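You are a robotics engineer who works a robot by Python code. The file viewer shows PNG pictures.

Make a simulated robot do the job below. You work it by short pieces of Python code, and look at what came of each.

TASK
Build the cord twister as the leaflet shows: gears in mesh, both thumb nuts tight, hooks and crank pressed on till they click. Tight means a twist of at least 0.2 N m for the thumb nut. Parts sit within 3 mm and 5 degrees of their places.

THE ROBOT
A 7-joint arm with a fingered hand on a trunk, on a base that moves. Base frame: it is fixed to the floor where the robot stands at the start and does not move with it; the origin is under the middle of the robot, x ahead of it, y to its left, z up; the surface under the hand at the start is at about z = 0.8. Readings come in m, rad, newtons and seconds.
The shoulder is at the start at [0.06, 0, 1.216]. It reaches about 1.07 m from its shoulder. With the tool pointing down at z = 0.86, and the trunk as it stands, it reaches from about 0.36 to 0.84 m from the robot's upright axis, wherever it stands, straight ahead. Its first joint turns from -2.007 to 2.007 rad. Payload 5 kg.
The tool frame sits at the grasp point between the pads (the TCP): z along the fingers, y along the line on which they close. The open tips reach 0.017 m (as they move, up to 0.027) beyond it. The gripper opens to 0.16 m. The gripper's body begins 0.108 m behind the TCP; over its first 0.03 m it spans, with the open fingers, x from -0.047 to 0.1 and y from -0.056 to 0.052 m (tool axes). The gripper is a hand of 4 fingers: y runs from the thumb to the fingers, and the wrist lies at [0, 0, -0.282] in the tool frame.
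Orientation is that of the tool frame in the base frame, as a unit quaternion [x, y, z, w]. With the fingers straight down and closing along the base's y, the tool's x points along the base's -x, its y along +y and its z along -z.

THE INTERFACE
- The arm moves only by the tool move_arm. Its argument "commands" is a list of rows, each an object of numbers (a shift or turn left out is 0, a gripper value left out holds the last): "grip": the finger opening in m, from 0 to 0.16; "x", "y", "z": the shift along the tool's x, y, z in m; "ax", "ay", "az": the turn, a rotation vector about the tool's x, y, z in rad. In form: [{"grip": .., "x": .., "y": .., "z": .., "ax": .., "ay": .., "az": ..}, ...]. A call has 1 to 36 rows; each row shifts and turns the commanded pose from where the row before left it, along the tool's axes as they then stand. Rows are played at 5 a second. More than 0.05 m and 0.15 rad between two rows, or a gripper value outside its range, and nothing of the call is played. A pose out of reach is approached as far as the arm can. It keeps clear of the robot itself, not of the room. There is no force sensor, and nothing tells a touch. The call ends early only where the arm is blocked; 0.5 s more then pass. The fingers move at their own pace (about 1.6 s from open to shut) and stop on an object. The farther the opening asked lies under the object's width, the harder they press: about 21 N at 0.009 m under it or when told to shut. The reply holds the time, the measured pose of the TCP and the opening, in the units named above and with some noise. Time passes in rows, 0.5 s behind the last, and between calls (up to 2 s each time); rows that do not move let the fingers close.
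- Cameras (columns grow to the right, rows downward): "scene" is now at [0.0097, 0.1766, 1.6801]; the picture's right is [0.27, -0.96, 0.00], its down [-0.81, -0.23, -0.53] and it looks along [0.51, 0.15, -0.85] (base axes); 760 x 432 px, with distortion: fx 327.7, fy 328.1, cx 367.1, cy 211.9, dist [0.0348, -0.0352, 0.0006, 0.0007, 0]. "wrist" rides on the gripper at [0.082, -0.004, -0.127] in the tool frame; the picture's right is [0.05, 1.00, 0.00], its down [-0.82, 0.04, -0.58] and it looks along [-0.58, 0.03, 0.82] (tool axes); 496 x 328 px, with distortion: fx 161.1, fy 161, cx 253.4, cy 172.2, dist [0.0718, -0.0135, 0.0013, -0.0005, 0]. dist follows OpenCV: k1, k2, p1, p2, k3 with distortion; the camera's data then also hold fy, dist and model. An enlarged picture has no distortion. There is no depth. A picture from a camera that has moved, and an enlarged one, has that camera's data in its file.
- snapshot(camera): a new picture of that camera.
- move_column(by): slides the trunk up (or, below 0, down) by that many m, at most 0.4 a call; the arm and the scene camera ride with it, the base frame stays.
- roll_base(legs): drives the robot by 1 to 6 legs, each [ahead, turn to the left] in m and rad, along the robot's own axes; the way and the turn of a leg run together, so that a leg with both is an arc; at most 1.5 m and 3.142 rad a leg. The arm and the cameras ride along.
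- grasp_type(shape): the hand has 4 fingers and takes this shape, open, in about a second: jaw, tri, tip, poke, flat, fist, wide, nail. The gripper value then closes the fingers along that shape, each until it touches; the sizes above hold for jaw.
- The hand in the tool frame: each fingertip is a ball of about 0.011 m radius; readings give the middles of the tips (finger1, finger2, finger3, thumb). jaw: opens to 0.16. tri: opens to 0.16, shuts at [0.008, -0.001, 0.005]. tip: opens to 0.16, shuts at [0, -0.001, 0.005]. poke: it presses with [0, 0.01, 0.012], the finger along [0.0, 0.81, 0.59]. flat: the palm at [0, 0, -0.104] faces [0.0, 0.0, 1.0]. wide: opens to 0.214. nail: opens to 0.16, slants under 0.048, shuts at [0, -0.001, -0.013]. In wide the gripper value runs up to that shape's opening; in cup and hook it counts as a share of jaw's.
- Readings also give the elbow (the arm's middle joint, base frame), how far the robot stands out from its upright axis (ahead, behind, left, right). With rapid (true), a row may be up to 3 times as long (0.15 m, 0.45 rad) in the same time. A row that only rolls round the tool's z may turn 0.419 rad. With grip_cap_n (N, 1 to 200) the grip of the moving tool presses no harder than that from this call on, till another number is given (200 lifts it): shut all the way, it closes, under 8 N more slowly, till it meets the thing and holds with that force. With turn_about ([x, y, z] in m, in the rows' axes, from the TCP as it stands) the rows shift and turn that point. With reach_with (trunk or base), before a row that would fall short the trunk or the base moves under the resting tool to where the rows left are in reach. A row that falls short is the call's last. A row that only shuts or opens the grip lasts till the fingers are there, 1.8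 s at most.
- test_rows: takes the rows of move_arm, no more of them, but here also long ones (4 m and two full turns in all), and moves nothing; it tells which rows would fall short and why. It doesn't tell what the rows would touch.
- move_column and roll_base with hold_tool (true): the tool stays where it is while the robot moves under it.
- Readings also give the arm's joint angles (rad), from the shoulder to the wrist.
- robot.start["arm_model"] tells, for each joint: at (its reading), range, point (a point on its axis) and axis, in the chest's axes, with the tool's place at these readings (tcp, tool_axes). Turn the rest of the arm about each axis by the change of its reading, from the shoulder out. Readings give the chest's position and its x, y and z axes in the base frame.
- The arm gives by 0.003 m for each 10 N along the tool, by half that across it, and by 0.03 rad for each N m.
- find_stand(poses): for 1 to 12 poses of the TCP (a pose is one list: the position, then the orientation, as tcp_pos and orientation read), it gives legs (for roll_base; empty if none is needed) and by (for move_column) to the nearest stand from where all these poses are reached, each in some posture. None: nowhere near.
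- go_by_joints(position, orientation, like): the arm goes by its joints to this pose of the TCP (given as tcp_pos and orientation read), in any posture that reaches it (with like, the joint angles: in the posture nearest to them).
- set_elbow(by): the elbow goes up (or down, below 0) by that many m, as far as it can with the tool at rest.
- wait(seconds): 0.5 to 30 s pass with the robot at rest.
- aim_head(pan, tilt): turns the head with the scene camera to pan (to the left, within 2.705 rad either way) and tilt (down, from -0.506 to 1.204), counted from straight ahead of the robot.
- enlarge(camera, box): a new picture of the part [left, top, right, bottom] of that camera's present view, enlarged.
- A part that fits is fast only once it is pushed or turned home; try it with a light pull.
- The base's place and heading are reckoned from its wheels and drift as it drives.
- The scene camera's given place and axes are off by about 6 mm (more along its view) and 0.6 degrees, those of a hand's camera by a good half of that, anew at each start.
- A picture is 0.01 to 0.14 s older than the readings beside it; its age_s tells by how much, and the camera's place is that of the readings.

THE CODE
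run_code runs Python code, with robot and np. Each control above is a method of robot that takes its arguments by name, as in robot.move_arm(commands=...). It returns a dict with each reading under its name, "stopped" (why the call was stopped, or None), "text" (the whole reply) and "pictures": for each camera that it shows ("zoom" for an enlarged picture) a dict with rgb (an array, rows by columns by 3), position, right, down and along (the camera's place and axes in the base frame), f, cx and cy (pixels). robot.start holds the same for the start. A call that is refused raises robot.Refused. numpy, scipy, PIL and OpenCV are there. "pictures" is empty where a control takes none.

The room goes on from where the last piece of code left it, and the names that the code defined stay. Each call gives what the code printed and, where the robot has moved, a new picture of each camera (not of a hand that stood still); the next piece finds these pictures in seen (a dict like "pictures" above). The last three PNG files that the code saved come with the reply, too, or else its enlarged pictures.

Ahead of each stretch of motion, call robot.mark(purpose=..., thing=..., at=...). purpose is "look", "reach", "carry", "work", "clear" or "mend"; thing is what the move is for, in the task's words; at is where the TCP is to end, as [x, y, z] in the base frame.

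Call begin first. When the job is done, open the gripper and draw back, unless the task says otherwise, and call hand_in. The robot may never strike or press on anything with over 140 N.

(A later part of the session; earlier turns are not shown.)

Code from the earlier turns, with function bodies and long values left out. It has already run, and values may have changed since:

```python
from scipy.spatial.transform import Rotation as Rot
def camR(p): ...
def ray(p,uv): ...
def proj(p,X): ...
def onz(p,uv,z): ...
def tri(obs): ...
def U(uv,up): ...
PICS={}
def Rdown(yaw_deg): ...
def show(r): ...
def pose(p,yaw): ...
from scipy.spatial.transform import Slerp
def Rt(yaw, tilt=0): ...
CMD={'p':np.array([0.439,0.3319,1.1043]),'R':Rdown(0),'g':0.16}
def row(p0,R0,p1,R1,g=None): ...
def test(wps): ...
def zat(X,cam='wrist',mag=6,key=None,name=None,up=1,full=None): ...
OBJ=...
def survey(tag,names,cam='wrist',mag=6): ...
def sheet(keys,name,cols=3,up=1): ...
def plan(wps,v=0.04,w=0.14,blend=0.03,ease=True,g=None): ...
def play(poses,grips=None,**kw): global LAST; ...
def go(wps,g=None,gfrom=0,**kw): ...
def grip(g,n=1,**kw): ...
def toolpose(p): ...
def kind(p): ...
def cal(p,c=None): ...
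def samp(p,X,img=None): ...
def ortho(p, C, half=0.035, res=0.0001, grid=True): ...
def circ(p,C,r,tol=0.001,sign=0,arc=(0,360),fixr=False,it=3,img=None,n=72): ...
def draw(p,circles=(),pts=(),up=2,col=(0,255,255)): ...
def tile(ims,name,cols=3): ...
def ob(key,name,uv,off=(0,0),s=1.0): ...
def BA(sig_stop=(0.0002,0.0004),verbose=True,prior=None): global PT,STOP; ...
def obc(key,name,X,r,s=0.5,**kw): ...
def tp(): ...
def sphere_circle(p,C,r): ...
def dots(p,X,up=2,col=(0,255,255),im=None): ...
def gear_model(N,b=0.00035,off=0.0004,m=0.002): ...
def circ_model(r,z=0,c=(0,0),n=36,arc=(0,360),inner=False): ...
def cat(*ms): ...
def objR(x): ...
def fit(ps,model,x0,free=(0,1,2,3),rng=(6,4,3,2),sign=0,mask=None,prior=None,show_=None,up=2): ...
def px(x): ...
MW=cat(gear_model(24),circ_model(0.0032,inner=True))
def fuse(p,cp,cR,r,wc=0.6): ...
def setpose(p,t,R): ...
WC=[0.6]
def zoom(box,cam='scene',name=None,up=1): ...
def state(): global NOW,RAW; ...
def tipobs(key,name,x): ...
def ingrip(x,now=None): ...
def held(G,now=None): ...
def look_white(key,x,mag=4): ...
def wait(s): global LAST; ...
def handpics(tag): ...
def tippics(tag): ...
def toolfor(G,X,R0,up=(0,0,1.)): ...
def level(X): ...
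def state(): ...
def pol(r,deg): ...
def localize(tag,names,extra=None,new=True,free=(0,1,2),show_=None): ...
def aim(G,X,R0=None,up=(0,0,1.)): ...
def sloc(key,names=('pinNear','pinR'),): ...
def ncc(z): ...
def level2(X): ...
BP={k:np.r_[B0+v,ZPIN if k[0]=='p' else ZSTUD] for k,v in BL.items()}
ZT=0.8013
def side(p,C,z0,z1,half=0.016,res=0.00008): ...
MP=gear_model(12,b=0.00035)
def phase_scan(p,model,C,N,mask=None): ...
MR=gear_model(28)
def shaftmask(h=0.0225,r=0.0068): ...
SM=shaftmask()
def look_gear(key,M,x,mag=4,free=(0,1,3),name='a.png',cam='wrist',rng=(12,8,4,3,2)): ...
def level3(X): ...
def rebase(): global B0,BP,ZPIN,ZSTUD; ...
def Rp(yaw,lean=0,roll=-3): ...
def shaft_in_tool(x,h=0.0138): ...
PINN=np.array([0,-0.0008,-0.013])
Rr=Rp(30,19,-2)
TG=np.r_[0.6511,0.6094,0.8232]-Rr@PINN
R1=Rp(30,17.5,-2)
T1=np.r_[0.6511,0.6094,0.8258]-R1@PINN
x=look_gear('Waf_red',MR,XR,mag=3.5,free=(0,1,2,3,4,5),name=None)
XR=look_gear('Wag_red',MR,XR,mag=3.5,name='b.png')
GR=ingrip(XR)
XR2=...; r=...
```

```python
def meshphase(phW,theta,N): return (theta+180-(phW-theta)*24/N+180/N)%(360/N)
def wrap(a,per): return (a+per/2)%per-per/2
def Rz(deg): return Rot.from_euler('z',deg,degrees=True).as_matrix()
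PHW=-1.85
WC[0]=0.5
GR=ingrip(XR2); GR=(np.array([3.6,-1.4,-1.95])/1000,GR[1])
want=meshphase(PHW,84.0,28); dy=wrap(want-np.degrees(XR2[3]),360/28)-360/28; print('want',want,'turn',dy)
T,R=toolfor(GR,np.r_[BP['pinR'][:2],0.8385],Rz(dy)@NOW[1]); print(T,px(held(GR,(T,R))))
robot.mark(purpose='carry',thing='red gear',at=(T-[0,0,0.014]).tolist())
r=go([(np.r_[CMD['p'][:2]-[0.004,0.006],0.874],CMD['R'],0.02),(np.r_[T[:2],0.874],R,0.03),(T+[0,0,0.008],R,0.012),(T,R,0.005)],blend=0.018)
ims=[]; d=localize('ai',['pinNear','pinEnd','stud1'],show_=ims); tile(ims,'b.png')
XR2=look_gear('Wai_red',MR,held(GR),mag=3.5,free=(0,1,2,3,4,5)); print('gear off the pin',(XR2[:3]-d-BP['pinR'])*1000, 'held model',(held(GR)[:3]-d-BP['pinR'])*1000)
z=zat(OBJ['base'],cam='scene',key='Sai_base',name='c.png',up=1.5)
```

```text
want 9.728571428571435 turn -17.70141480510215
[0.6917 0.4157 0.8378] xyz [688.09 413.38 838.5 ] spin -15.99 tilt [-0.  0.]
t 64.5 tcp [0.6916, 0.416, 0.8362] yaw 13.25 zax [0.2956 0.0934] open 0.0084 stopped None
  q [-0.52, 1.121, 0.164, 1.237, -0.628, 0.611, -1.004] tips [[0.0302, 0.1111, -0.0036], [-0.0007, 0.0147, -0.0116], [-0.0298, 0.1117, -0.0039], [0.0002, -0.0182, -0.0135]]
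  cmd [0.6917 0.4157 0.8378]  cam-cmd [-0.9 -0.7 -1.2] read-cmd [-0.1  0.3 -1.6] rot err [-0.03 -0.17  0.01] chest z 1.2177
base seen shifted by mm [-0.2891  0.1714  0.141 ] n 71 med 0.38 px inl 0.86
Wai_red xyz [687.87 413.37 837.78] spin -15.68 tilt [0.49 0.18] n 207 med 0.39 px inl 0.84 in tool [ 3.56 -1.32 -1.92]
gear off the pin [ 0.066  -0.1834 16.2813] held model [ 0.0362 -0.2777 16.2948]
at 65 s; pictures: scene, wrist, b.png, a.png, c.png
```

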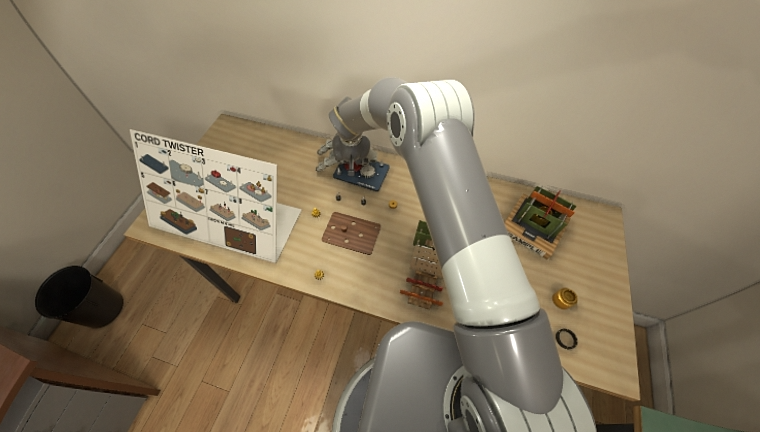

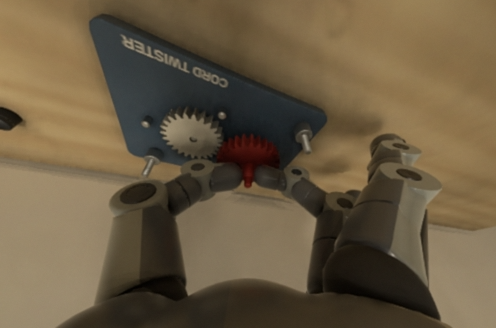

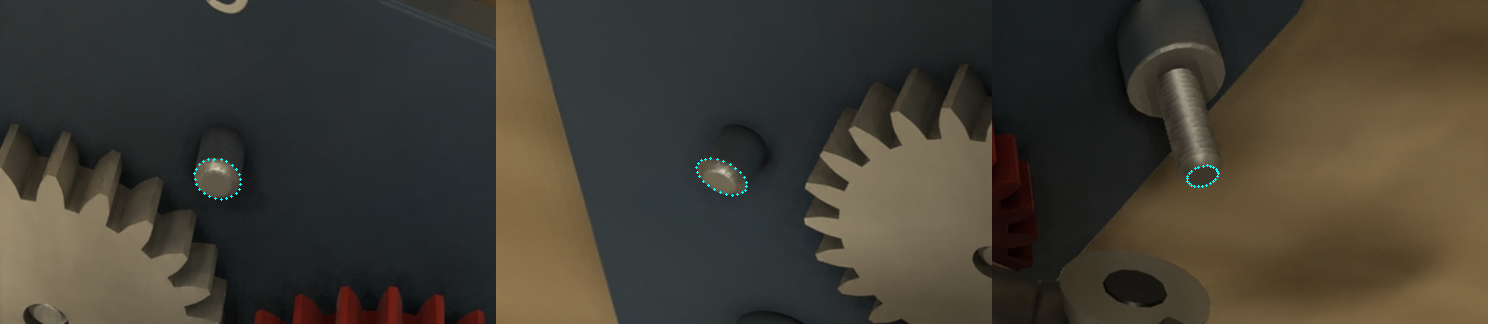

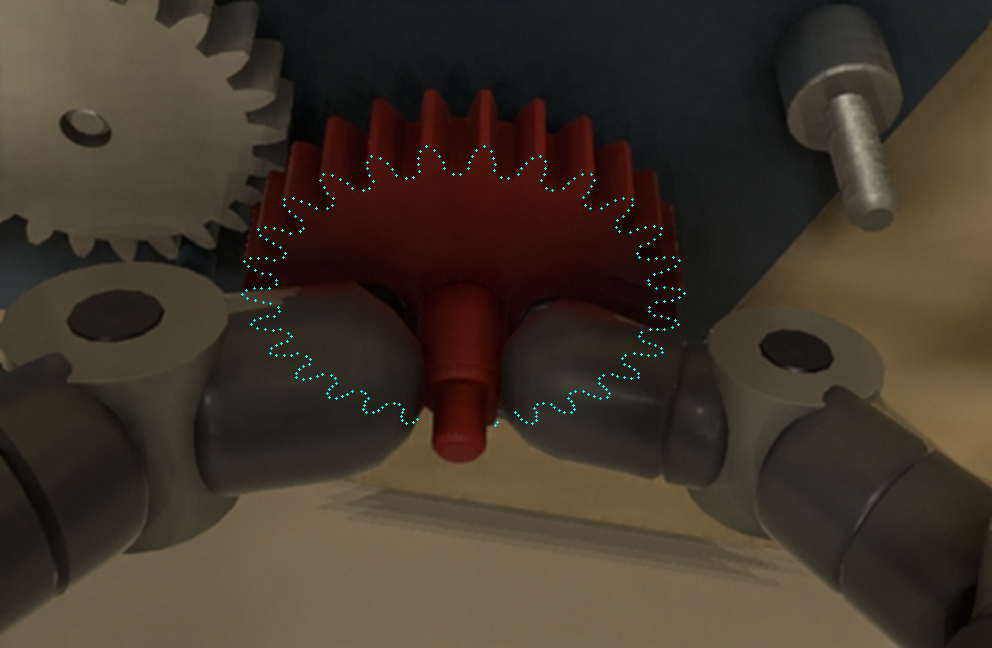

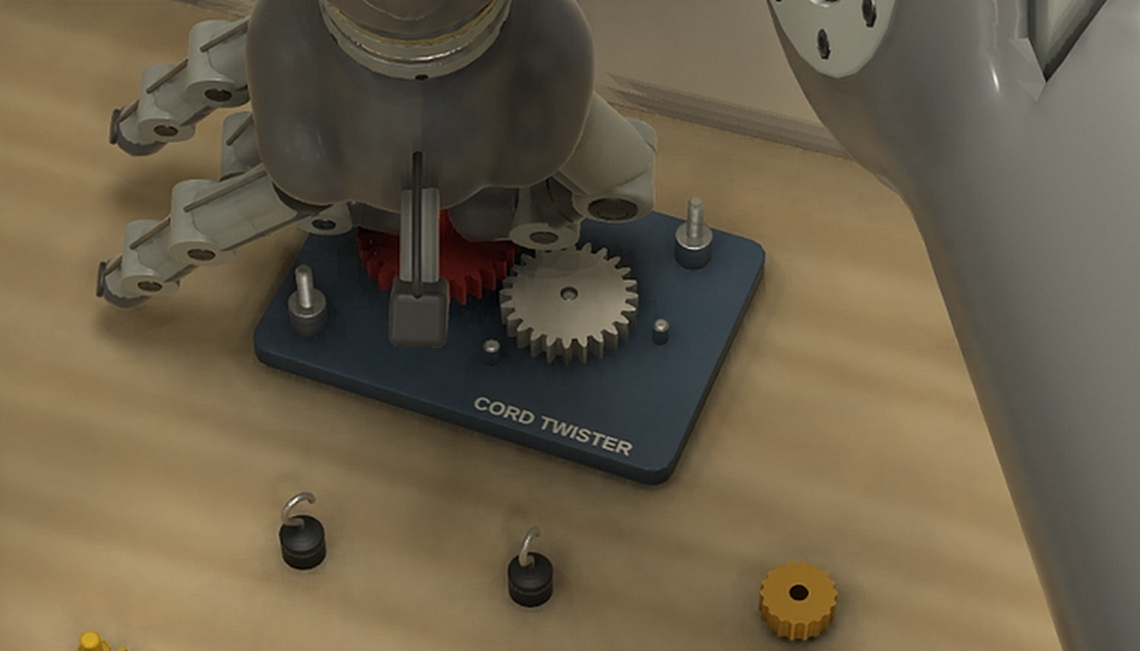

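```python
p0=CMD['p']+[0,0.0002,0]; R=CMD['R']
r=play([(p0-[0,0,dz],R) for dz in (0.002,0.004,0.0055,0.007,0.009,0.011,0.013)])
d=localize('aj',['pinNear','pinEnd','stud1'])
XR2=look_gear('Waj_red',MR,held(GR),mag=3.5,free=(0,1,2,3,4,5)); print('gear off the pin',(XR2[:3]-d-BP['pinR'])*1000, 'held model',(held(GR)[:3]-d-BP['pinR'])*1000)
z=zat(OBJ['base'],cam='scene',key='Saj_base',name='c.png',up=1.5)
```

```text
t 66.2 tcp [0.6923, 0.4162, 0.8242] yaw 13.25 zax [0.2974 0.0936] open 0.0084 stopped None
  q [-0.525, 1.145, 0.159, 1.225, -0.628, 0.595, -0.993] tips [[0.0302, 0.1111, -0.0036], [-0.0007, 0.0147, -0.0116], [-0.0298, 0.1117, -0.0039], [0.0002, -0.0182, -0.0135]]
  cmd [0.6917 0.4159 0.8248]  cam-cmd [ 0.2  0.4 -1. ] read-cmd [ 0.6  0.3 -0.6] rot err [ 0.11 -0.16  0.11] chest z 1.2177
base seen shifted by mm [ 0.4441 -0.0233  0.0727] n 72 med 0.30 px inl 0.85
Waj_red xyz [688.31 413.5  825.02] spin -15.71 tilt [-0.38  0.46] n 203 med 0.35 px inl 0.81 in tool [ 3.67 -1.65 -1.89]
gear off the pin [-0.2305  0.1368  3.5903] held model [-0.2413  0.3914  3.6718]
at 66 s; pictures: scene, wrist, a.png, c.png
```

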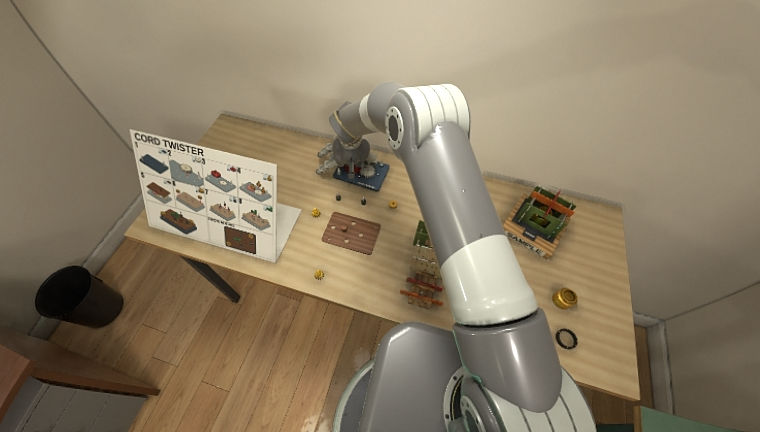

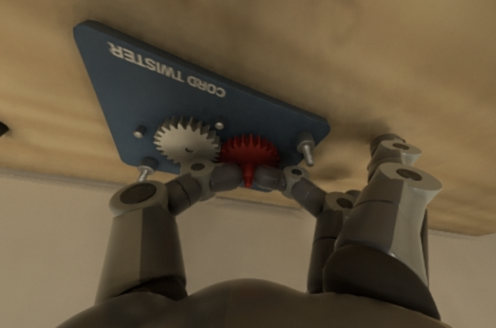

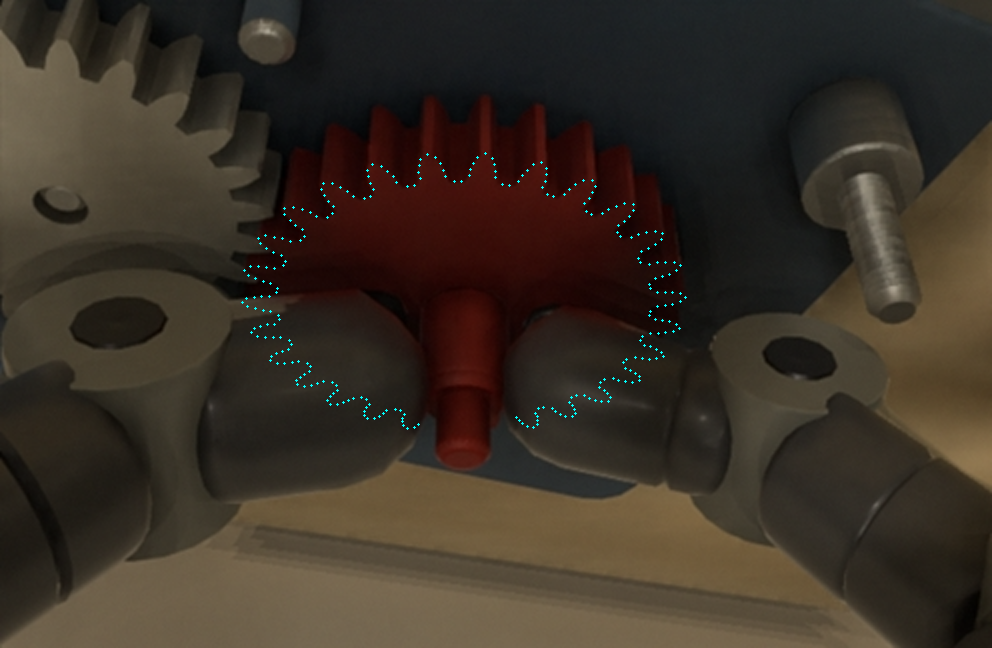

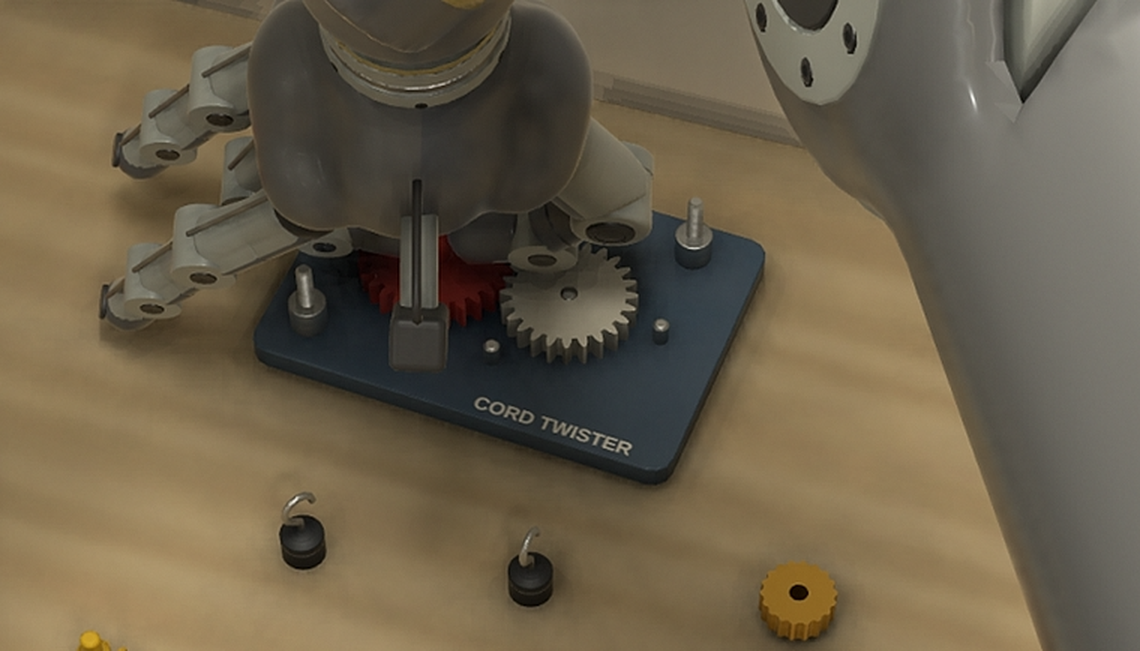

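```python
def intool(p,uv,x):
    o,d=ray(cal(p),uv); t,R=p['tool']; o=R.T@(o-t); d=R.T@d
    return o+d*(x-o[0])/d[0]
f=dict(seen['wrist']); setpose(f,*NOW)
for n,uv,x in [('thumb dist',(197,167),.0125),('thumb mid',(137,195),.014),('fing dist',(297,172),.011),('fing mid',(341,201),.012),('spare dist',(400,147),.041),('spare mid',(406,173),.042)]:
    print(n,intool(f,uv,x)*1000)
f=dict(PICS['Wt_full']); setpose(f,*PICS['Wt_red']['tool'])
for n,uv,x in [('tip: thumb dist',(193,165),.0125),('thumb mid',(138,192),.014),('fing dist',(303,168),.011),('fing mid',(340,201),.012),('spare dist',(424,151),.041),('spare mid',(419,179),.042)]:
    print(n,intool(f,uv,x)*1000)
# table's far edge and hooks
for k,uvs in (('Wb_full',[(20,175),(480,208)]),):
    f=dict(PICS[k]); print([onz(cal(f),uv,ZT) for uv in uvs])
OBS_={}
print('hook2',tri([(cal(PICS['Wp_hook2']),(771-496,838-648)),(cal(PICS['Wb_hook2']),(751-496,841-648)),(cal(PICS['Sb_base']),(353,380))]))
print('hook1',tri([(cal(PICS['Wb_hook1']),(238,823-648)),(cal(PICS['Sb_base']),(201,356))]))
print('hook3',tri([(cal(PICS['Wc_hook3']),(1272-992,173)),(cal(PICS['Sa_base']),(661,214))]))
```

```text
thumb dist [ 12.5    -41.9095 -21.1163]
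thumb mid [ 14.     -66.3559 -55.9711]
fing dist [ 11.      39.1484 -19.5917]
fing mid [ 12.      60.1353 -52.2984]
spare dist [ 41.      97.72   -29.1258]
spare mid [ 42.      76.1404 -61.773 ]
tip: thumb dist [ 12.5    -45.7941 -18.4938]
thumb mid [ 14.     -67.2703 -53.379 ]
fing dist [ 11.      45.7461 -13.061 ]
fing mid [ 12.      59.4743 -52.346 ]
spare dist [ 41.     108.7676 -33.8121]
spare mid [ 42.      78.3772 -66.4009]
[array([ 0.7728, -0.2611,  0.8013]), array([0.8165, 0.8537, 0.8013])]
hook2 (array([0.5665, 0.3437, 0.8177]), [0.11, 0.38, 0.31])
hook1 (array([0.5606, 0.4258, 0.8168]), [0.29, 0.29])
hook3 (array([0.7193, 0.2087, 0.8155]), [0.62, 0.62])
at 66 s; pictures: none, as the robot has not moved
```

```python
def hand_pts(gap=0.012,shape='nail',spare=(0,1)):
    g=(gap-0.009)/2*1000
    if shape=='nail':
        ch=[[(0,15+g,-12,11),(0,39+g,-20,11.5),(0,60+g*.4,-52,12.5),(0,45,-105,13)],[(0,-18-g,-13.5,12.2),(0,-42-g,-21,13),(0,-66-g*.4,-56,15),(0,-40,-110,16)]]
    else:
        ch=[[(0,14.5+g,5.5,11),(0,33+g,-12,11.5),(0,55+g*.4,-50,12.5),(0,45,-105,13)],[(0,-17.7-g,3.5,13),(0,-33-g,-16,13),(0,-62-g*.4,-51,15),(0,-40,-110,16)]]
    for x in (30,-30):
        if 0 in spare: ch.append([(x,125,-15,11),(x,109,-34,11.5),(x,78,-66,12.5),(x,45,-105,13)])
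        if 1 in spare: ch.append([(x,111,-4,11),(x,98,-29,11.5),(x,76,-62,12.5)])
        if 2 in spare: ch.append([(x,100,2,11),(x,92,-25,11.5),(x,74,-60,12.5)])
    ch.append([(82,-4,-127,18),(90,-4,-135,18)]); ch.append([(0,0,-150,58),(0,0,-282,50)])
    out=[]
    for c in ch:
        c=np.array(c,float)
        for a,b in zip(c[:-1],c[1:]): out+=list(a+np.outer(np.linspace(0,1,7),b-a))
    return np.array(out)/1000
TAB=dict(hook1=(0.5606,0.4258,.009,.838),hook2=(0.5665,0.3437,.009,.838),hook3=(0.7193,0.2087,.009,.838),nut1=(*PT['nut1'][:2],.0135,.8157),nut2=(*PT['nut2'][:2],.0135,.8157),
  knob=(0.4545,0.3728,.011,.826),crank=(0.546,-0.032,.025,.835),p1=(*PT['p1'][:2],.014,.834),p2=(*PT['p2'][:2],.014,.834),p3=(*PT['p3'][:2],.014,.834),
  stud1=(*BP['stud1'][:2],.003,.844),stud2=(*BP['stud2'][:2],.003,.844),red=(*BP['pinR'][:2],.006,.846))
# rack: top edge of the farthest green plate
for nm,a,b in (('L',(342,537),(577,172)),('R',(734,641),(165,132))):
    print('green',nm,tri([(cal(PICS['S0_right']),U(a,1.8)),(cal(PICS['W0_right']),U(b,2.2))]))
print([tri([(cal(PICS['S0_right']),U((342,537),1.8)),(cal(PICS['Wb_full']),(190,33))])])
BOX=dict(rack=((0.25,0.03,0.8),(0.497,0.178,0.905)),leaf=((0.30,0.52,0.8),(0.45,0.96,1.08)))
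def clear(T,R,H,skip=(),obs=None):
    W=T+H[:,:3]@R.T; r=H[:,3]; best=[]
    for k,(x,y,rad,zt) in (TAB if obs is None else obs).items():
        if k in skip: continue
        dh=np.maximum(np.hypot(W[:,0]-x,W[:,1]-y)-rad,0); dz=np.maximum(W[:,2]-zt,0); best.append(((np.hypot(dh,dz)-r).min(),k))
    for k,(a,b) in BOX.items():
        best.append(((np.linalg.norm(np.maximum(np.maximum(np.array(a)-W,W-np.array(b)),0),axis=1)-r).min(),k))
    best.append(((0.783+0.0392*W[:,1]+0.005-W[:,0]-r).min(),'wall'))
    return min(best)
def scan(C,H,skip=(),obs=None,pin=PINN,rng=range(-120,121,10),roll=-2):
    print('  '.join('%d:%.0f%s'%(y,1000*c[0],'' if c[0]>0.006 else '('+c[1]+')') for y in rng for c in [clear(np.array(C)-Rp(y,0,roll)@pin,Rp(y,0,roll),H,skip,obs)]))
H=hand_pts(0.02)
for n in ('p1','p2','p3'): print(n); scan(np.r_[PT[n][:2],0.8232],H,skip=(n,))
for n in ('pinFar','pinEnd','pinNear'):
    print(n); scan(np.r_[BP[n][:2],0.8356],H,skip=('p1',))
    o=dict(TAB); o.update({m:(*BP[m][:2],.006,.846) for m in ('pinFar','pinEnd','pinNear') if m!=n}); scan(np.r_[BP[n][:2],0.8356],H,obs=o,skip=('p1',))
```

```text
green L (array([0.4964, 0.1599, 0.889 ]), [0.34, 0.34])
green R (array([0.4925, 0.0477, 0.8871]), [0.92, 0.92])
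[(array([0.5022, 0.168 , 0.8724]), [9.43, 9.43])]
p1
-120:-5(leaf)  -110:-5(hook1)  -100:-4(leaf)  -90:-3(leaf)  -80:-4(leaf)  -70:-18(leaf)  -60:-18(leaf)  -50:-18(leaf)  -40:-18(leaf)  -30:-12(leaf)  -20:1(leaf)  -10:1(leaf)  0:-6(leaf)  10:-13(leaf)  20:-13(leaf)  30:-13(leaf)  40:-13(leaf)  50:-12(leaf)  60:-13(leaf)  70:-13(leaf)  80:-12(leaf)  90:1(leaf)  100:1(leaf)  110:1(leaf)  120:0(leaf)
p2
-120:20  -110:17  -100:17  -90:19  -80:16  -70:0(hook3)  -60:-11(hook3)  -50:-1(hook3)  -40:0(hook3)  -30:-11(hook3)  -20:-1(hook3)  -10:17  0:5(nut1)  10:-3(nut1)  20:6  30:4(nut1)  40:-3(nut1)  50:8  60:4(rack)  70:-0(rack)  80:-1(rack)  90:-1(nut2)  100:-1(rack)  110:-0(rack)  120:-1(nut2)
p3
-120:13  -110:8  -100:15  -90:10  -80:11  -70:26  -60:23  -50:8  -40:-4(leaf)  -30:-11(leaf)  -20:-11(leaf)  -10:-7(leaf)  0:-11(leaf)  10:-11(leaf)  20:3(leaf)  30:22  40:39  50:53  60:65  70:66  80:66  90:65  100:64  110:63  120:63
pinFar
-120:-49(wall)  -110:-53(wall)  -100:-53(wall)  -90:-51(wall)  -80:-53(wall)  -70:-52(wall)  -60:-47(wall)  -50:-37(wall)  -40:-25(wall)  -30:-9(wall)  -20:7  -10:-2(stud2)  0:-9(stud2)  10:-9(stud2)  20:-4(red)  30:-12(red)  40:-12(red)  50:-7(red)  60:-4(stud1)  70:6  80:4(wall)  90:3(wall)  100:5(wall)  110:8  120:6
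-120:-49(wall)  -110:-53(wall)  -100:-53(wall)  -90:-51(wall)  -80:-53(wall)  -70:-52(wall)  -60:-47(wall)  -50:-37(wall)  -40:-25(wall)  -30:-9(wall)  -20:1(pinEnd)  -10:-2(stud2)  0:-9(stud2)  10:-9(stud2)  20:-4(red)  30:-12(red)  40:-12(red)  50:-7(red)  60:-4(stud1)  70:3(pinNear)  80:-1(pinNear)  90:-1(pinNear)  100:4(pinNear)  110:8  120:6
pinEnd
-120:-14(wall)  -110:-18(wall)  -100:-18(wall)  -90:-16(wall)  -80:-18(wall)  -70:-17(wall)  -60:-11(wall)  -50:-2(wall)  -40:10  -30:4(red)  -20:0(red)  -10:5(stud1)  0:-10(stud1)  10:-0(red)  20:-2(stud1)  30:-3(stud1)  40:8  50:9  60:-10(hook2)  70:-11(hook2)  80:-10(stud2)  90:-13(stud2)  100:-11(hook2)  110:1(stud2)  120:4(nut1)
-120:-14(wall)  -110:-18(wall)  -100:-18(wall)  -90:-16(wall)  -80:-18(wall)  -70:-17(wall)  -60:-11(wall)  -50:-2(wall)  -40:-1(pinFar)  -30:-1(pinFar)  -20:0(red)  -10:5(stud1)  0:-10(stud1)  10:-0(red)  20:-2(stud1)  30:-3(stud1)  40:4(pinNear)  50:9  60:-10(hook2)  70:-11(hook2)  80:-10(stud2)  90:-13(stud2)  100:-11(hook2)  110:1(stud2)  120:4(nut1)
pinNear
-120:4(stud2)  -110:4(stud2)  -100:10  -90:12  -80:7  -70:-0(red)  -60:-8(red)  -50:-12(red)  -40:-10(red)  -30:-3(red)  -20:5(red)  -10:11  0:8  10:10  20:15  30:16  40:-1(hook1)  50:-10(hook1)  60:2(hook1)  70:2(hook1)  80:-10(hook1)  90:-1(hook1)  100:-4(hook2)  110:-2(red)  120:-10(red)
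-120:4(stud2)  -110:3(pinFar)  -100:-1(pinFar)  -90:-1(pinFar)  -80:4(pinFar)  -70:-0(red)  -60:-8(red)  -50:-12(red)  -40:-10(red)  -30:-3(red)  -20:5(red)  -10:11  0:7  10:-1(pinEnd)  20:-6(pinEnd)  30:-5(pinEnd)  40:-1(hook1)  50:-10(hook1)  60:2(hook1)  70:-1(pinFar)  80:-10(hook1)  90:-5(pinFar)  100:-4(hook2)  110:-2(red)  120:-10(red)
at 66 s; pictures: none, as the robot has not moved
```

```python
BOX.pop('leaf')
LA=np.array([0.301,0.528,ZT]); LB=np.array([0.450,0.521,1.072]); LE=np.array([0.039,1,0])/np.hypot(.039,1)
_clear=clear
def clear(T,R,H,skip=(),obs=None):
    W=T+H[:,:3]@R.T; u=(LB-LA)/np.linalg.norm(LB-LA); d=W-LA
    Q=LA+np.outer(np.clip(d@u,0,np.linalg.norm(LB-LA)),u)+np.outer(np.clip(d@LE,0,0.42),LE)
    return min(_clear(T,R,H,skip,obs),((np.linalg.norm(W-Q,axis=1)-H[:,3]).min(),'leaf'))
def scan(C,H,skip=(),obs=None,pin=PINN,rng=range(-120,121,10),roll=-1.5,lean=0):
    print('  '.join('%d:%.0f%s'%(y,1000*c[0],'' if c[0]>0.012 else '('+c[1]+')') for y in rng for c in [clear(np.array(C)-Rp(y,lean,roll)@pin,Rp(y,lean,roll),H,skip,obs)]))
for ln in (0,6): print('p1 lean',ln); scan(np.r_[PT['p1'][:2],0.8232],H,skip=('p1',),lean=ln,rng=range(-180,180,10))
print('p3'); scan(np.r_[PT['p3'][:2],0.8232],H,skip=('p3',),rng=range(-60,91,10))
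print('p2'); scan(np.r_[PT['p2'][:2],0.8232],H,skip=('p2',),rng=range(-20,5,2))
print('far'); scan(np.r_[BP['pinFar'][:2],0.8356],H,rng=range(-28,-9,2))
o=dict(TAB); o['pinFar']=(*BP['pinFar'][:2],.006,.846)
print('end'); scan(np.r_[BP['pinEnd'][:2],0.8356],H,obs=o,rng=range(34,60,2))
XP={}
for n,ks in dict(p1=['Wa_p1','Sa_plateA'],p2=['Wb_p2','Wc_p2'],p3=['Wa_p3','Sa_p3']).items():
    for k in ks:
        SM.c=np.r_[PT[n][:2],0.8113]; x,i=phase_scan(cal(PICS[k]),MP,SM.c,12,SM); print(n,k,px(x),i); XP[n]=x
print(meshphase(PHW,24,12))
```

```text
p1 lean 0
-180:-11(knob)  -170:-0(knob)  -160:2(leaf)  -150:0(hook1)  -140:-6(hook1)  -130:1(leaf)  -120:2(leaf)  -110:-5(hook1)  -100:-2(hook1)  -90:3(leaf)  -80:4(leaf)  -70:5(leaf)  -60:6(leaf)  -50:7(leaf)  -40:8(leaf)  -30:6(leaf)  -20:10(leaf)  -10:11(leaf)  0:11(leaf)  10:12(leaf)  20:12  30:12  40:12  50:11(hook1)  60:10(hook1)  70:12(leaf)  80:11(leaf)  90:11(leaf)  100:10(leaf)  110:9(leaf)  120:8(leaf)  130:7(leaf)  140:-8(knob)  150:-11(knob)  160:3(knob)  170:-6(knob)
p1 lean 6
-180:-11(knob)  -170:1(knob)  -160:6(hook2)  -150:-3(hook1)  -140:-6(hook1)  -130:2(leaf)  -120:-2(leaf)  -110:-7(leaf)  -100:-11(leaf)  -90:-15(leaf)  -80:-18(leaf)  -70:-19(leaf)  -60:-19(leaf)  -50:-18(leaf)  -40:-16(leaf)  -30:-12(leaf)  -20:-8(leaf)  -10:-4(leaf)  0:1(leaf)  10:5(leaf)  20:10(leaf)  30:14  40:17  50:12(hook1)  60:10(hook1)  70:13  80:19  90:28  100:33  110:33  120:25  130:8(knob)  140:-10(knob)  150:-11(knob)  160:2(knob)  170:-6(knob)
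p3
-60:48  -50:35  -40:20  -30:4(leaf)  -20:-8(leaf)  -10:12(leaf)  0:0(leaf)  10:-2(leaf)  20:13  30:30  40:49  50:69  60:80  70:75  80:73  90:74
p2
-20:-1(hook3)  -18:3(hook3)  -16:6(hook3)  -14:10(hook3)  -12:13  -10:17  -8:18  -6:15  -4:11(nut1)  -2:8(nut1)  0:4(nut1)  2:2(nut1)  4:-1(nut1)
far
-28:-6(wall)  -26:-2(wall)  -24:1(wall)  -22:5(wall)  -20:7(stud2)  -18:5(stud2)  -16:4(stud2)  -14:2(stud2)  -12:0(stud2)  -10:-1(stud2)
end
34:5(stud1)  36:6(hook1)  38:7(hook1)  40:8(hook1)  42:10(hook1)  44:13  46:12  48:11(stud2)  50:9(hook2)  52:5(hook2)  54:2(hook2)  56:-2(hook2)  58:-6(hook2)
p1 Wa_p1 xyz [486.81 476.13 811.3 ] spin 7.47 tilt [0. 0.] n 107 med 0.36 px inl 0.83
p1 Sa_plateA xyz [486.91 476.05 811.3 ] spin 7.43 tilt [0. 0.] n 103 med 0.22 px inl 0.96
p2 Wb_p2 xyz [636.6 124.7 811.3] spin -1.92 tilt [0. 0.] n 104 med 0.39 px inl 0.71
p2 Wc_p2 xyz [636.49 124.49 811.3 ] spin -1.93 tilt [0. 0.] n 90 med 0.41 px inl 0.70
p3 Wa_p3 xyz [298.32 397.52 811.3 ] spin 3.73 tilt [0. 0.] n 124 med 0.44 px inl 0.65
p3 Sa_p3 xyz [298.36 397.74 811.3 ] spin 3.69 tilt [0. 0.] n 111 med 0.25 px inl 0.92
0.7000000000000455
at 66 s; pictures: none, as the robot has not moved
```

```python
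def pathclear(ps,H,skip=(),start=0,end=None):
    cs=[]; prev=(CMD['p'],CMD['R'])
    for j,(p,R) in enumerate(ps):
        if j>=start and (end is None or j<len(ps)+end):
            for f in (0.33,0.66,1):
                Rm=Slerp([0,1],Rot.from_matrix([prev[1],R]))(f).as_matrix(); cs.append(clear(prev[0]*(1-f)+p*f,Rm,H,skip)+(j,))
        prev=(p,R)
    return min(cs)
def gos(wps,H,skip=(),need=0.004,g=None,gfrom=0,pre=(),preg=None,**kw):
    pk={k:kw.pop(k) for k in ('v','w','blend','ease') if k in kw}
    c0=dict(CMD)
    if pre: CMD['p'],CMD['R']=pre[-1]
    ps=plan(wps,**pk); c=pathclear(ps,H,skip); CMD.update(c0); print('clearance %.1f mm to %s at row %d of %d'%(c[0]*1000,c[1],c[2],len(ps)))
    if c[0]<need: raise RuntimeError('too close')
    gr=list(preg or [None]*len(pre))+[g if j>=gfrom else None for j in range(len(ps))]
    return play(list(pre)+ps,gr,**kw)
PINN=np.array([0,-0.0011,-0.013])
Rg=Rp(42.5,0,-1.5); TG=np.r_[XP['p3'][:2],0.8231]-Rg@PINN
p0=CMD['p']-[0,0,0.0008]; R=CMD['R']
robot.mark(purpose='clear',thing='red gear',at=(p0+[0,0,0.05]).tolist())
r=play([(p0,R),(p0,R),(p0+[0,0,0.001],R)],[None,0.019,0.019],grip_cap_n=20)
robot.mark(purpose='reach',thing='yellow pinion',at=TG.tolist())
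r=gos([(p0+[0,0,0.058],R,0.016),((0.50,0.365,0.885),Rp(30,5,-1.5)),((0.34,0.375,0.875),Rg),(TG+[0,0,0.032],Rg,0.02)],hand_pts(0.02,spare=(0,)),skip=('red',),blend=0.03)
XP['p3']=look_gear('Wak_p3',MP,XP['p3'],mag=5)
z=zat(OBJ['base'],cam='scene',key='Sak_base',name='c.png',up=1.5)
def scene_gears(key,spins):
    p=cal(PICS[key]); out={}
    for n,s in spins.items():
        M={'pinC':MW,'pinR':MR}.get(n,MP); SM.c=np.r_[BP[n][:2],0.8238]
        x,i=fit(p,M,np.r_[SM.c,np.radians(s)],free=(0,1,3),mask=None if n=='pinC' else SM,rng=(4,3,2)); x2,_=fit(p,M,x,free=(0,1,3,4,5),mask=None if n=='pinC' else SM,rng=(2,2)); print(n,'off',((x[:2]-BP[n][:2])*1000).round(2),'spin %.2f'%np.degrees(x[3]),'tilt',np.degrees(x2[4:]).round(1),i); out[n]=np.degrees(x[3])
    return out
SP=scene_gears('Sak_base',dict(pinC=-1.85,pinR=-15.7))
```

```text
t 67.9 tcp [0.6925, 0.4162, 0.8246] yaw 13.25 zax [0.2974 0.0936] open 0.0187 stopped None
  q [-0.524, 1.145, 0.161, 1.225, -0.628, 0.597, -0.995] tips [[0.0302, 0.1234, -0.014], [0.0003, 0.0196, -0.0121], [-0.0302, 0.1193, -0.009], [-0.0005, -0.0221, -0.0136]]
  cmd [0.6917 0.4159 0.825 ]  cam-cmd [ 0.4  0.5 -0.8] read-cmd [ 0.8  0.3 -0.4] rot err [ 0.12 -0.15  0.1 ] chest z 1.2177
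clearance 9.8 mm to stud1 at row 0 of 16
t 71.6 tcp [0.297, 0.3983, 0.841] yaw 42.35 zax [-0.0124  0.0209] open 0.0186 stopped None
  q [-0.737, 0.764, 0.323, 2.061, -0.667, 0.447, -0.932] tips [[0.0305, 0.1243, -0.0151], [0.0003, 0.0196, -0.0121], [-0.0295, 0.124, -0.0148], [-0.0005, -0.0221, -0.0136]]
  cmd [0.2974 0.3988 0.8421]  cam-cmd [-0.3 -0.5 -2. ] read-cmd [-0.4 -0.5 -1.1] rot err [ 0.05 -0.29 -0.06] chest z 1.2177
Wak_p3 xyz [298.28 397.76 811.3 ] spin 3.55 tilt [0. 0.] n 97 med 0.46 px inl 0.61 in tool [-0.19 -2.05 30.01]
pinC off [0.36 0.08] spin -1.82 tilt [ 0.1 -0.1] n 300 med 0.17 px inl 0.99
pinR off [ 0.85 -0.15] spin -17.84 tilt [0.6 0. ] n 135 med 0.42 px inl 0.74
at 72 s; pictures: scene, wrist, a.png, c.png
```

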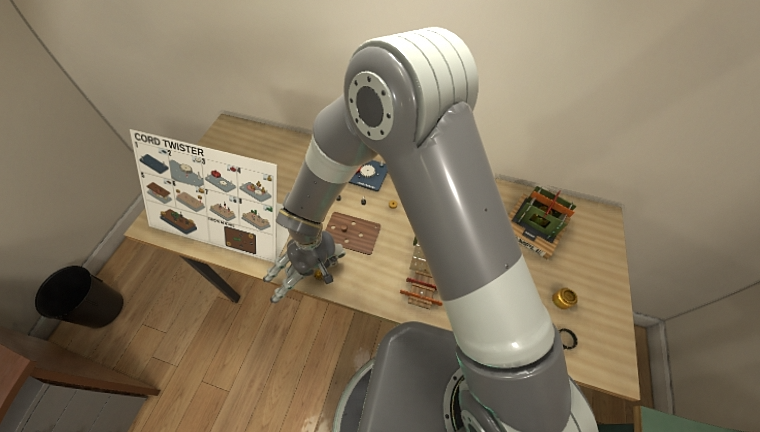

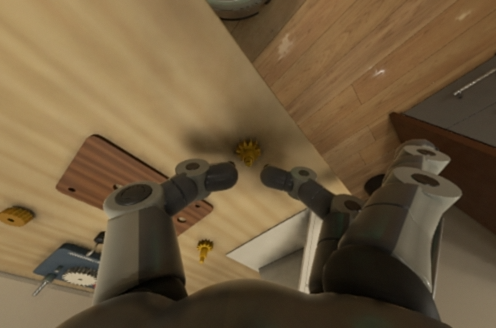

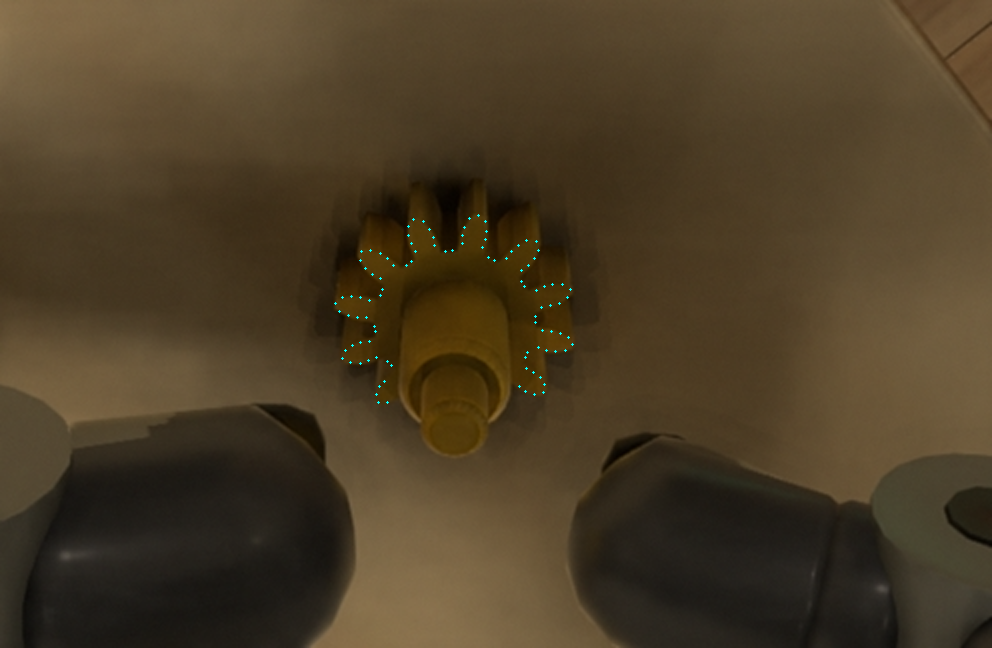

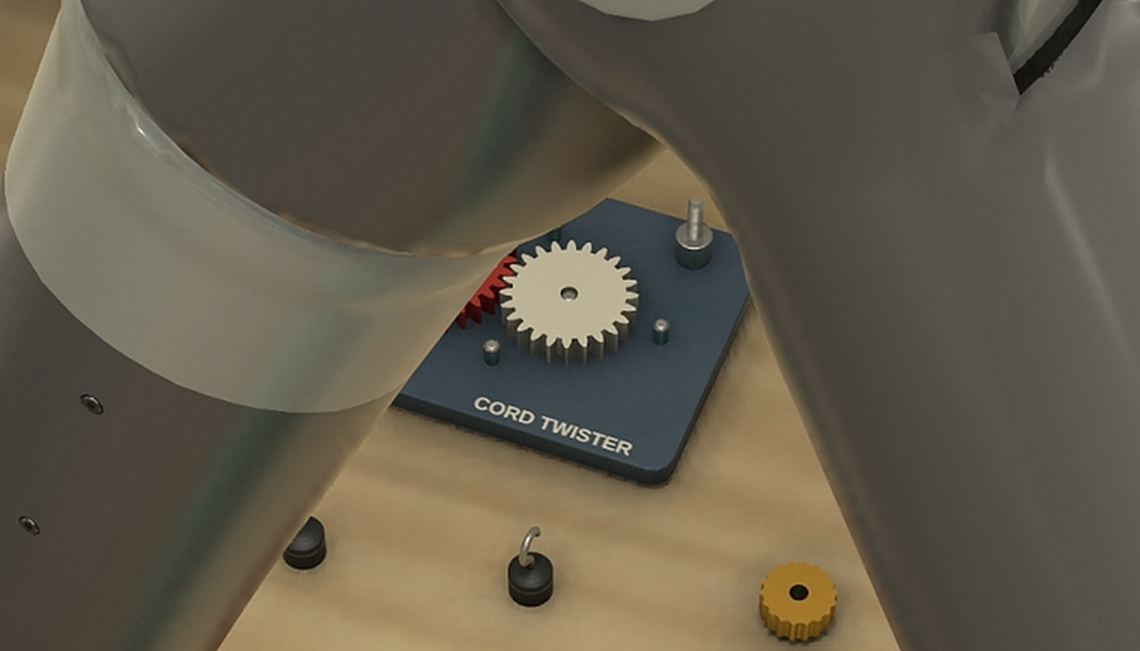

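```python
def pin_model(hw=(1.33,1.45,1.38,1.05,0.62),rs=(9.7,10.6,11.5,12.3,13.1),rt=13.6,rr=9.1,N=12):
    P=[];T=[]; dh=np.gradient(hw,rs)
    for k in range(N):
        Rk=Rz(360/N*k)
        for sg in (-1,1):
            for r,h,d in zip(rs,hw,dh):
                P.append(Rk@[np.sqrt(r*r-h*h),sg*h,0]); t=np.array([1,sg*d,0]); T.append(-sg*Rk@t/np.linalg.norm(t))
        for r,a in ((rt,0),(rr,180/N*0.9),(rr,180/N*1.1)): Q=Rk@Rz(a); P.append(Q@[r,0,0]); T.append(Q@[0,1,0])
    return np.array(P)/1000,np.array(T)
p=cal(PICS['Wc_p2']); SM.c=XP['p2'][:3]
hw=np.array((1.33,1.45,1.38,1.05,0.62))
def score(hw):
    return [float(fit(cal(PICS[k]),pin_model(hw),x,free=(0,1,2,3),rng=(3,2),mask=(setattr(SM,'c',x[:3]) or SM))[1].split()[3]) for k,x in (('Wc_p2',XP['p2']),('Wak_p3',XP['p3']))]
print(score(hw))
for j in range(5):
    best=min((sum(score(hw+d*np.eye(5)[j])),d) for d in (-0.3,-0.2,-0.1,0,0.1,0.2)); hw=hw+best[1]*np.eye(5)[j]
print(hw,score(hw)); MP=pin_model(hw)
XP['p3']=look_gear('Wak_p3',MP,XP['p3'],mag=5,name=None)
Rg=CMD['R']; TG=np.r_[XP['p3'][:2],0.8231]-Rg@PINN+0.5*(CMD['p']-RAW)*[1,1,0]
r=go([(TG+[0,0,0.005],Rg,0.012),(TG,Rg,0.003)],blend=0.002)
x=look_gear('Wal_p3',MP,XP['p3'],mag=5,name='b.png'); shaft_in_tool(x,0.012)
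s=NOW[1].T@(x[:3]+[0,0,0.012]-NOW[0])-PINN
if abs(s[0])<0.0013 and abs(s[1])<0.002:
    r=grip(0.0,n=3,grip_cap_n=3)
    x=look_gear('Wam_p3',MP,x,mag=5); shaft_in_tool(x,0.012)
XH=x
```

```text
[0.45, 0.33]
[1.43 1.45 1.38 1.15 0.82] [0.21, 0.16]
Wak_p3 xyz [298.3  397.78 811.3 ] spin 3.62 tilt [0. 0.] n 116 med 0.24 px inl 0.91 in tool [-0.22 -2.04 30.01]
t 72.9 tcp [0.2965, 0.3987, 0.8084] yaw 42.35 zax [-0.0143  0.0202] open 0.0189 stopped None
  q [-0.775, 0.838, 0.278, 2.033, -0.682, 0.386, -0.887] tips [[0.0305, 0.1243, -0.0151], [0.0003, 0.0196, -0.0121], [-0.0295, 0.124, -0.0148], [-0.0005, -0.0221, -0.0136]]
  cmd [0.2975 0.3991 0.8101]  cam-cmd [-0.1  0.8 -1.6] read-cmd [-1.  -0.4 -1.7] rot err [ 0.06 -0.24 -0.09] chest z 1.2177
Wal_p3 xyz [298.23 397.35 811.3 ] spin 3.66 tilt [0. 0.] n 102 med 0.24 px inl 0.88 in tool [ 0.5  -1.99 -2.06]
shaft at ball height in tool [  0.47  -1.69 -14.06]
t 74.5 tcp [0.2966, 0.3987, 0.8085] yaw 42.35 zax [-0.0124  0.0209] open 0.0086 stopped None
  q [-0.775, 0.838, 0.278, 2.033, -0.682, 0.384, -0.887] tips [[0.0296, 0.1142, -0.0068], [0.0007, 0.0139, -0.0116], [-0.0304, 0.1138, -0.0057], [-0.0003, -0.018, -0.0134]]
  cmd [0.2975 0.3991 0.8101]  cam-cmd [-0.1  0.8 -1.6] read-cmd [-0.9 -0.4 -1.6] rot err [ 0.09 -0.26 -0.09] chest z 1.2177
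Wam_p3 xyz [297.94 397.86 811.3 ] spin 3.08 tilt [0. 0.] n 74 med 0.40 px inl 0.77 in tool [ 0.39 -1.41 -2.01]
shaft at ball height in tool [  0.36  -1.11 -14.01]
at 74 s; pictures: scene, wrist, b.png, a.png
```

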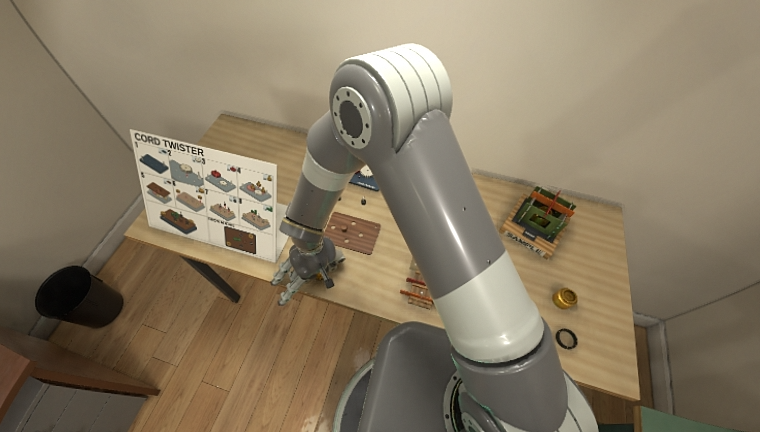

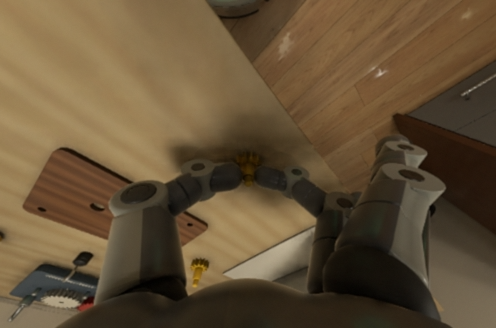

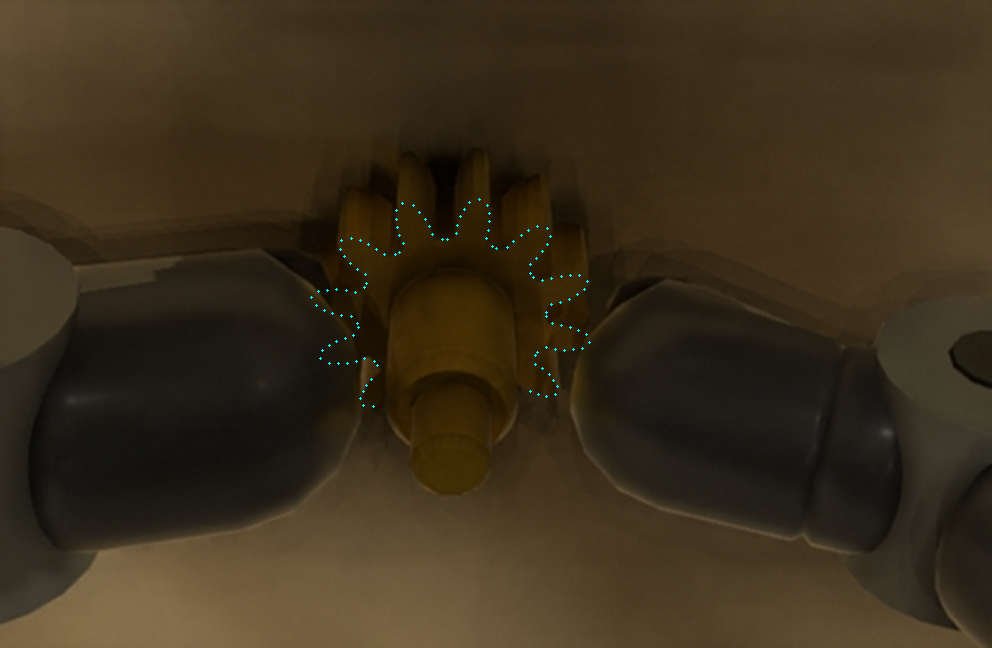

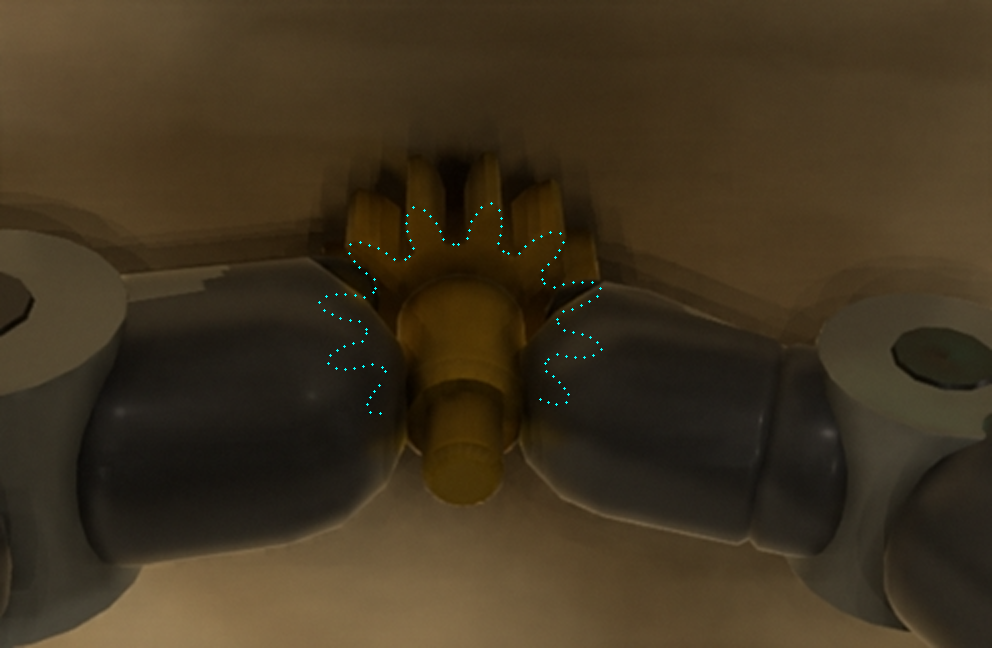

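```python
def sil(p,x,r,z0,z1,n=6):
    o=objR(x).T@(np.array(p['position'])-x[:3]); a=np.arctan2(o[1],o[0]); b=np.arccos(r/np.hypot(*o[:2])); P=[];T=[]
    for sg in (-1,1):
        for z in np.linspace(z0,z1,n): P.append([r*np.cos(a+sg*b),r*np.sin(a+sg*b),z]); T.append([0,0,sg*1.])
    return np.array(P),np.array(T)
def arc(p,x,r,z,a0,a1,n=14):
    """arc measured from the direction to the camera"""
    o=objR(x).T@(np.array(p['position'])-x[:3]); a=np.degrees(np.arctan2(o[1],o[0])); return circ_model(r,z,n=n,arc=(a+a0,a+a1))
PG=dict(zt=0.0213,rt=0.0035)
def pinion_full(p,x,near=True):
    o=objR(x).T@(np.array(p['position'])-x[:3]); d=o[:2]/np.linalg.norm(o[:2]); P,T=MP
    s=(P[:,:2]@d)>(0.0045 if near else -0.004)
    b=((P[:,:2]@d)>0.008)&(np.linalg.norm(P[:,:2],axis=1)>0.0135)
    return cat((P[s],T[s]),(P[b]-[0,0,0.00995],T[b]),arc(p,x,PG['rt'],PG['zt'],100,265,22),sil(p,x,0.0035,0.0165,0.0205),sil(p,x,0.00595,0.001,0.004,3))
for k in ('Wak_p3','Wal_p3','Wc_p2'):
    p=cal(PICS[k]); x0=XP['p3'] if 'p3' in k else XP['p2']; SM.c=x0[:3]; x,_=fit(p,MP,x0,free=(0,1,3),mask=SM)
    y,i=fit(p,lambda p,x:arc(p,x,PG['rt'],PG['zt'],100,265,22),x,free=(2,),rng=(6,3,2)); print(k,'top ring dz',(y[2]-x[2])*1000,i)
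```

```text
Wak_p3 top ring dz 0.10234865149250094 n 22 med 0.39 px inl 0.82
Wal_p3 top ring dz 0.29231343840729895 n 22 med 0.54 px inl 0.73
Wc_p2 top ring dz 0.4727959999355491 n 22 med 0.34 px inl 0.91
at 74 s; pictures: none, as the robot has not moved
```

```python
PG['zt']=0.0215
def look_held(key,model,G,mag=5,name='a.png',zsig=0.0003,rng=(10,6,4,3,2),mask=None,free=(0,1,2,3,4,5)):
    x0=held(G); z=zat(x0[:3]+[0,0,0.005],key=key,mag=mag); ims=[]
    x,i=fit(cal(z),model,x0,free=free,rng=rng,prior=lambda x:[(x[2]-x0[2])/zsig*0.5],show_=ims,mask=mask)
    print(key,px(x),i,'in tool',(ingrip(x)[0]*1000).round(2))
    if name: tile(ims,name,1)
    return x
GP=ingrip(XH)
robot.mark(purpose='carry',thing='yellow pinion',at=[*BP['pinFar'][:2].tolist(),0.823])
r=go([(CMD['p']+[0,0,0.014],CMD['R'],0.007)],ease=False)
XH=look_held('Wan_p3',pinion_full,GP)
```

```text
t 75.3 tcp [0.2961, 0.3997, 0.8239] yaw 42.35 zax [-0.0124  0.0209] open 0.0086 stopped None
  q [-0.759, 0.803, 0.298, 2.047, -0.677, 0.412, -0.904] tips [[0.0295, 0.1112, -0.004], [0.0007, 0.0139, -0.0116], [-0.0295, 0.1108, -0.0048], [-0.0003, -0.018, -0.0134]]
  cmd [0.2975 0.3991 0.8241]  cam-cmd [-1.8 -0.5 -0.4] read-cmd [-1.4  0.6 -0.2] rot err [ 0.24 -0.31 -0.12] chest z 1.2177
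Wan_p3 xyz [297.   397.23 827.11] spin 2.32 tilt [-0.73 -0.27] n 96 med 0.26 px inl 0.88 in tool [ 1.05 -1.53 -3.18]
at 75 s; pictures: scene, wrist, a.png
```

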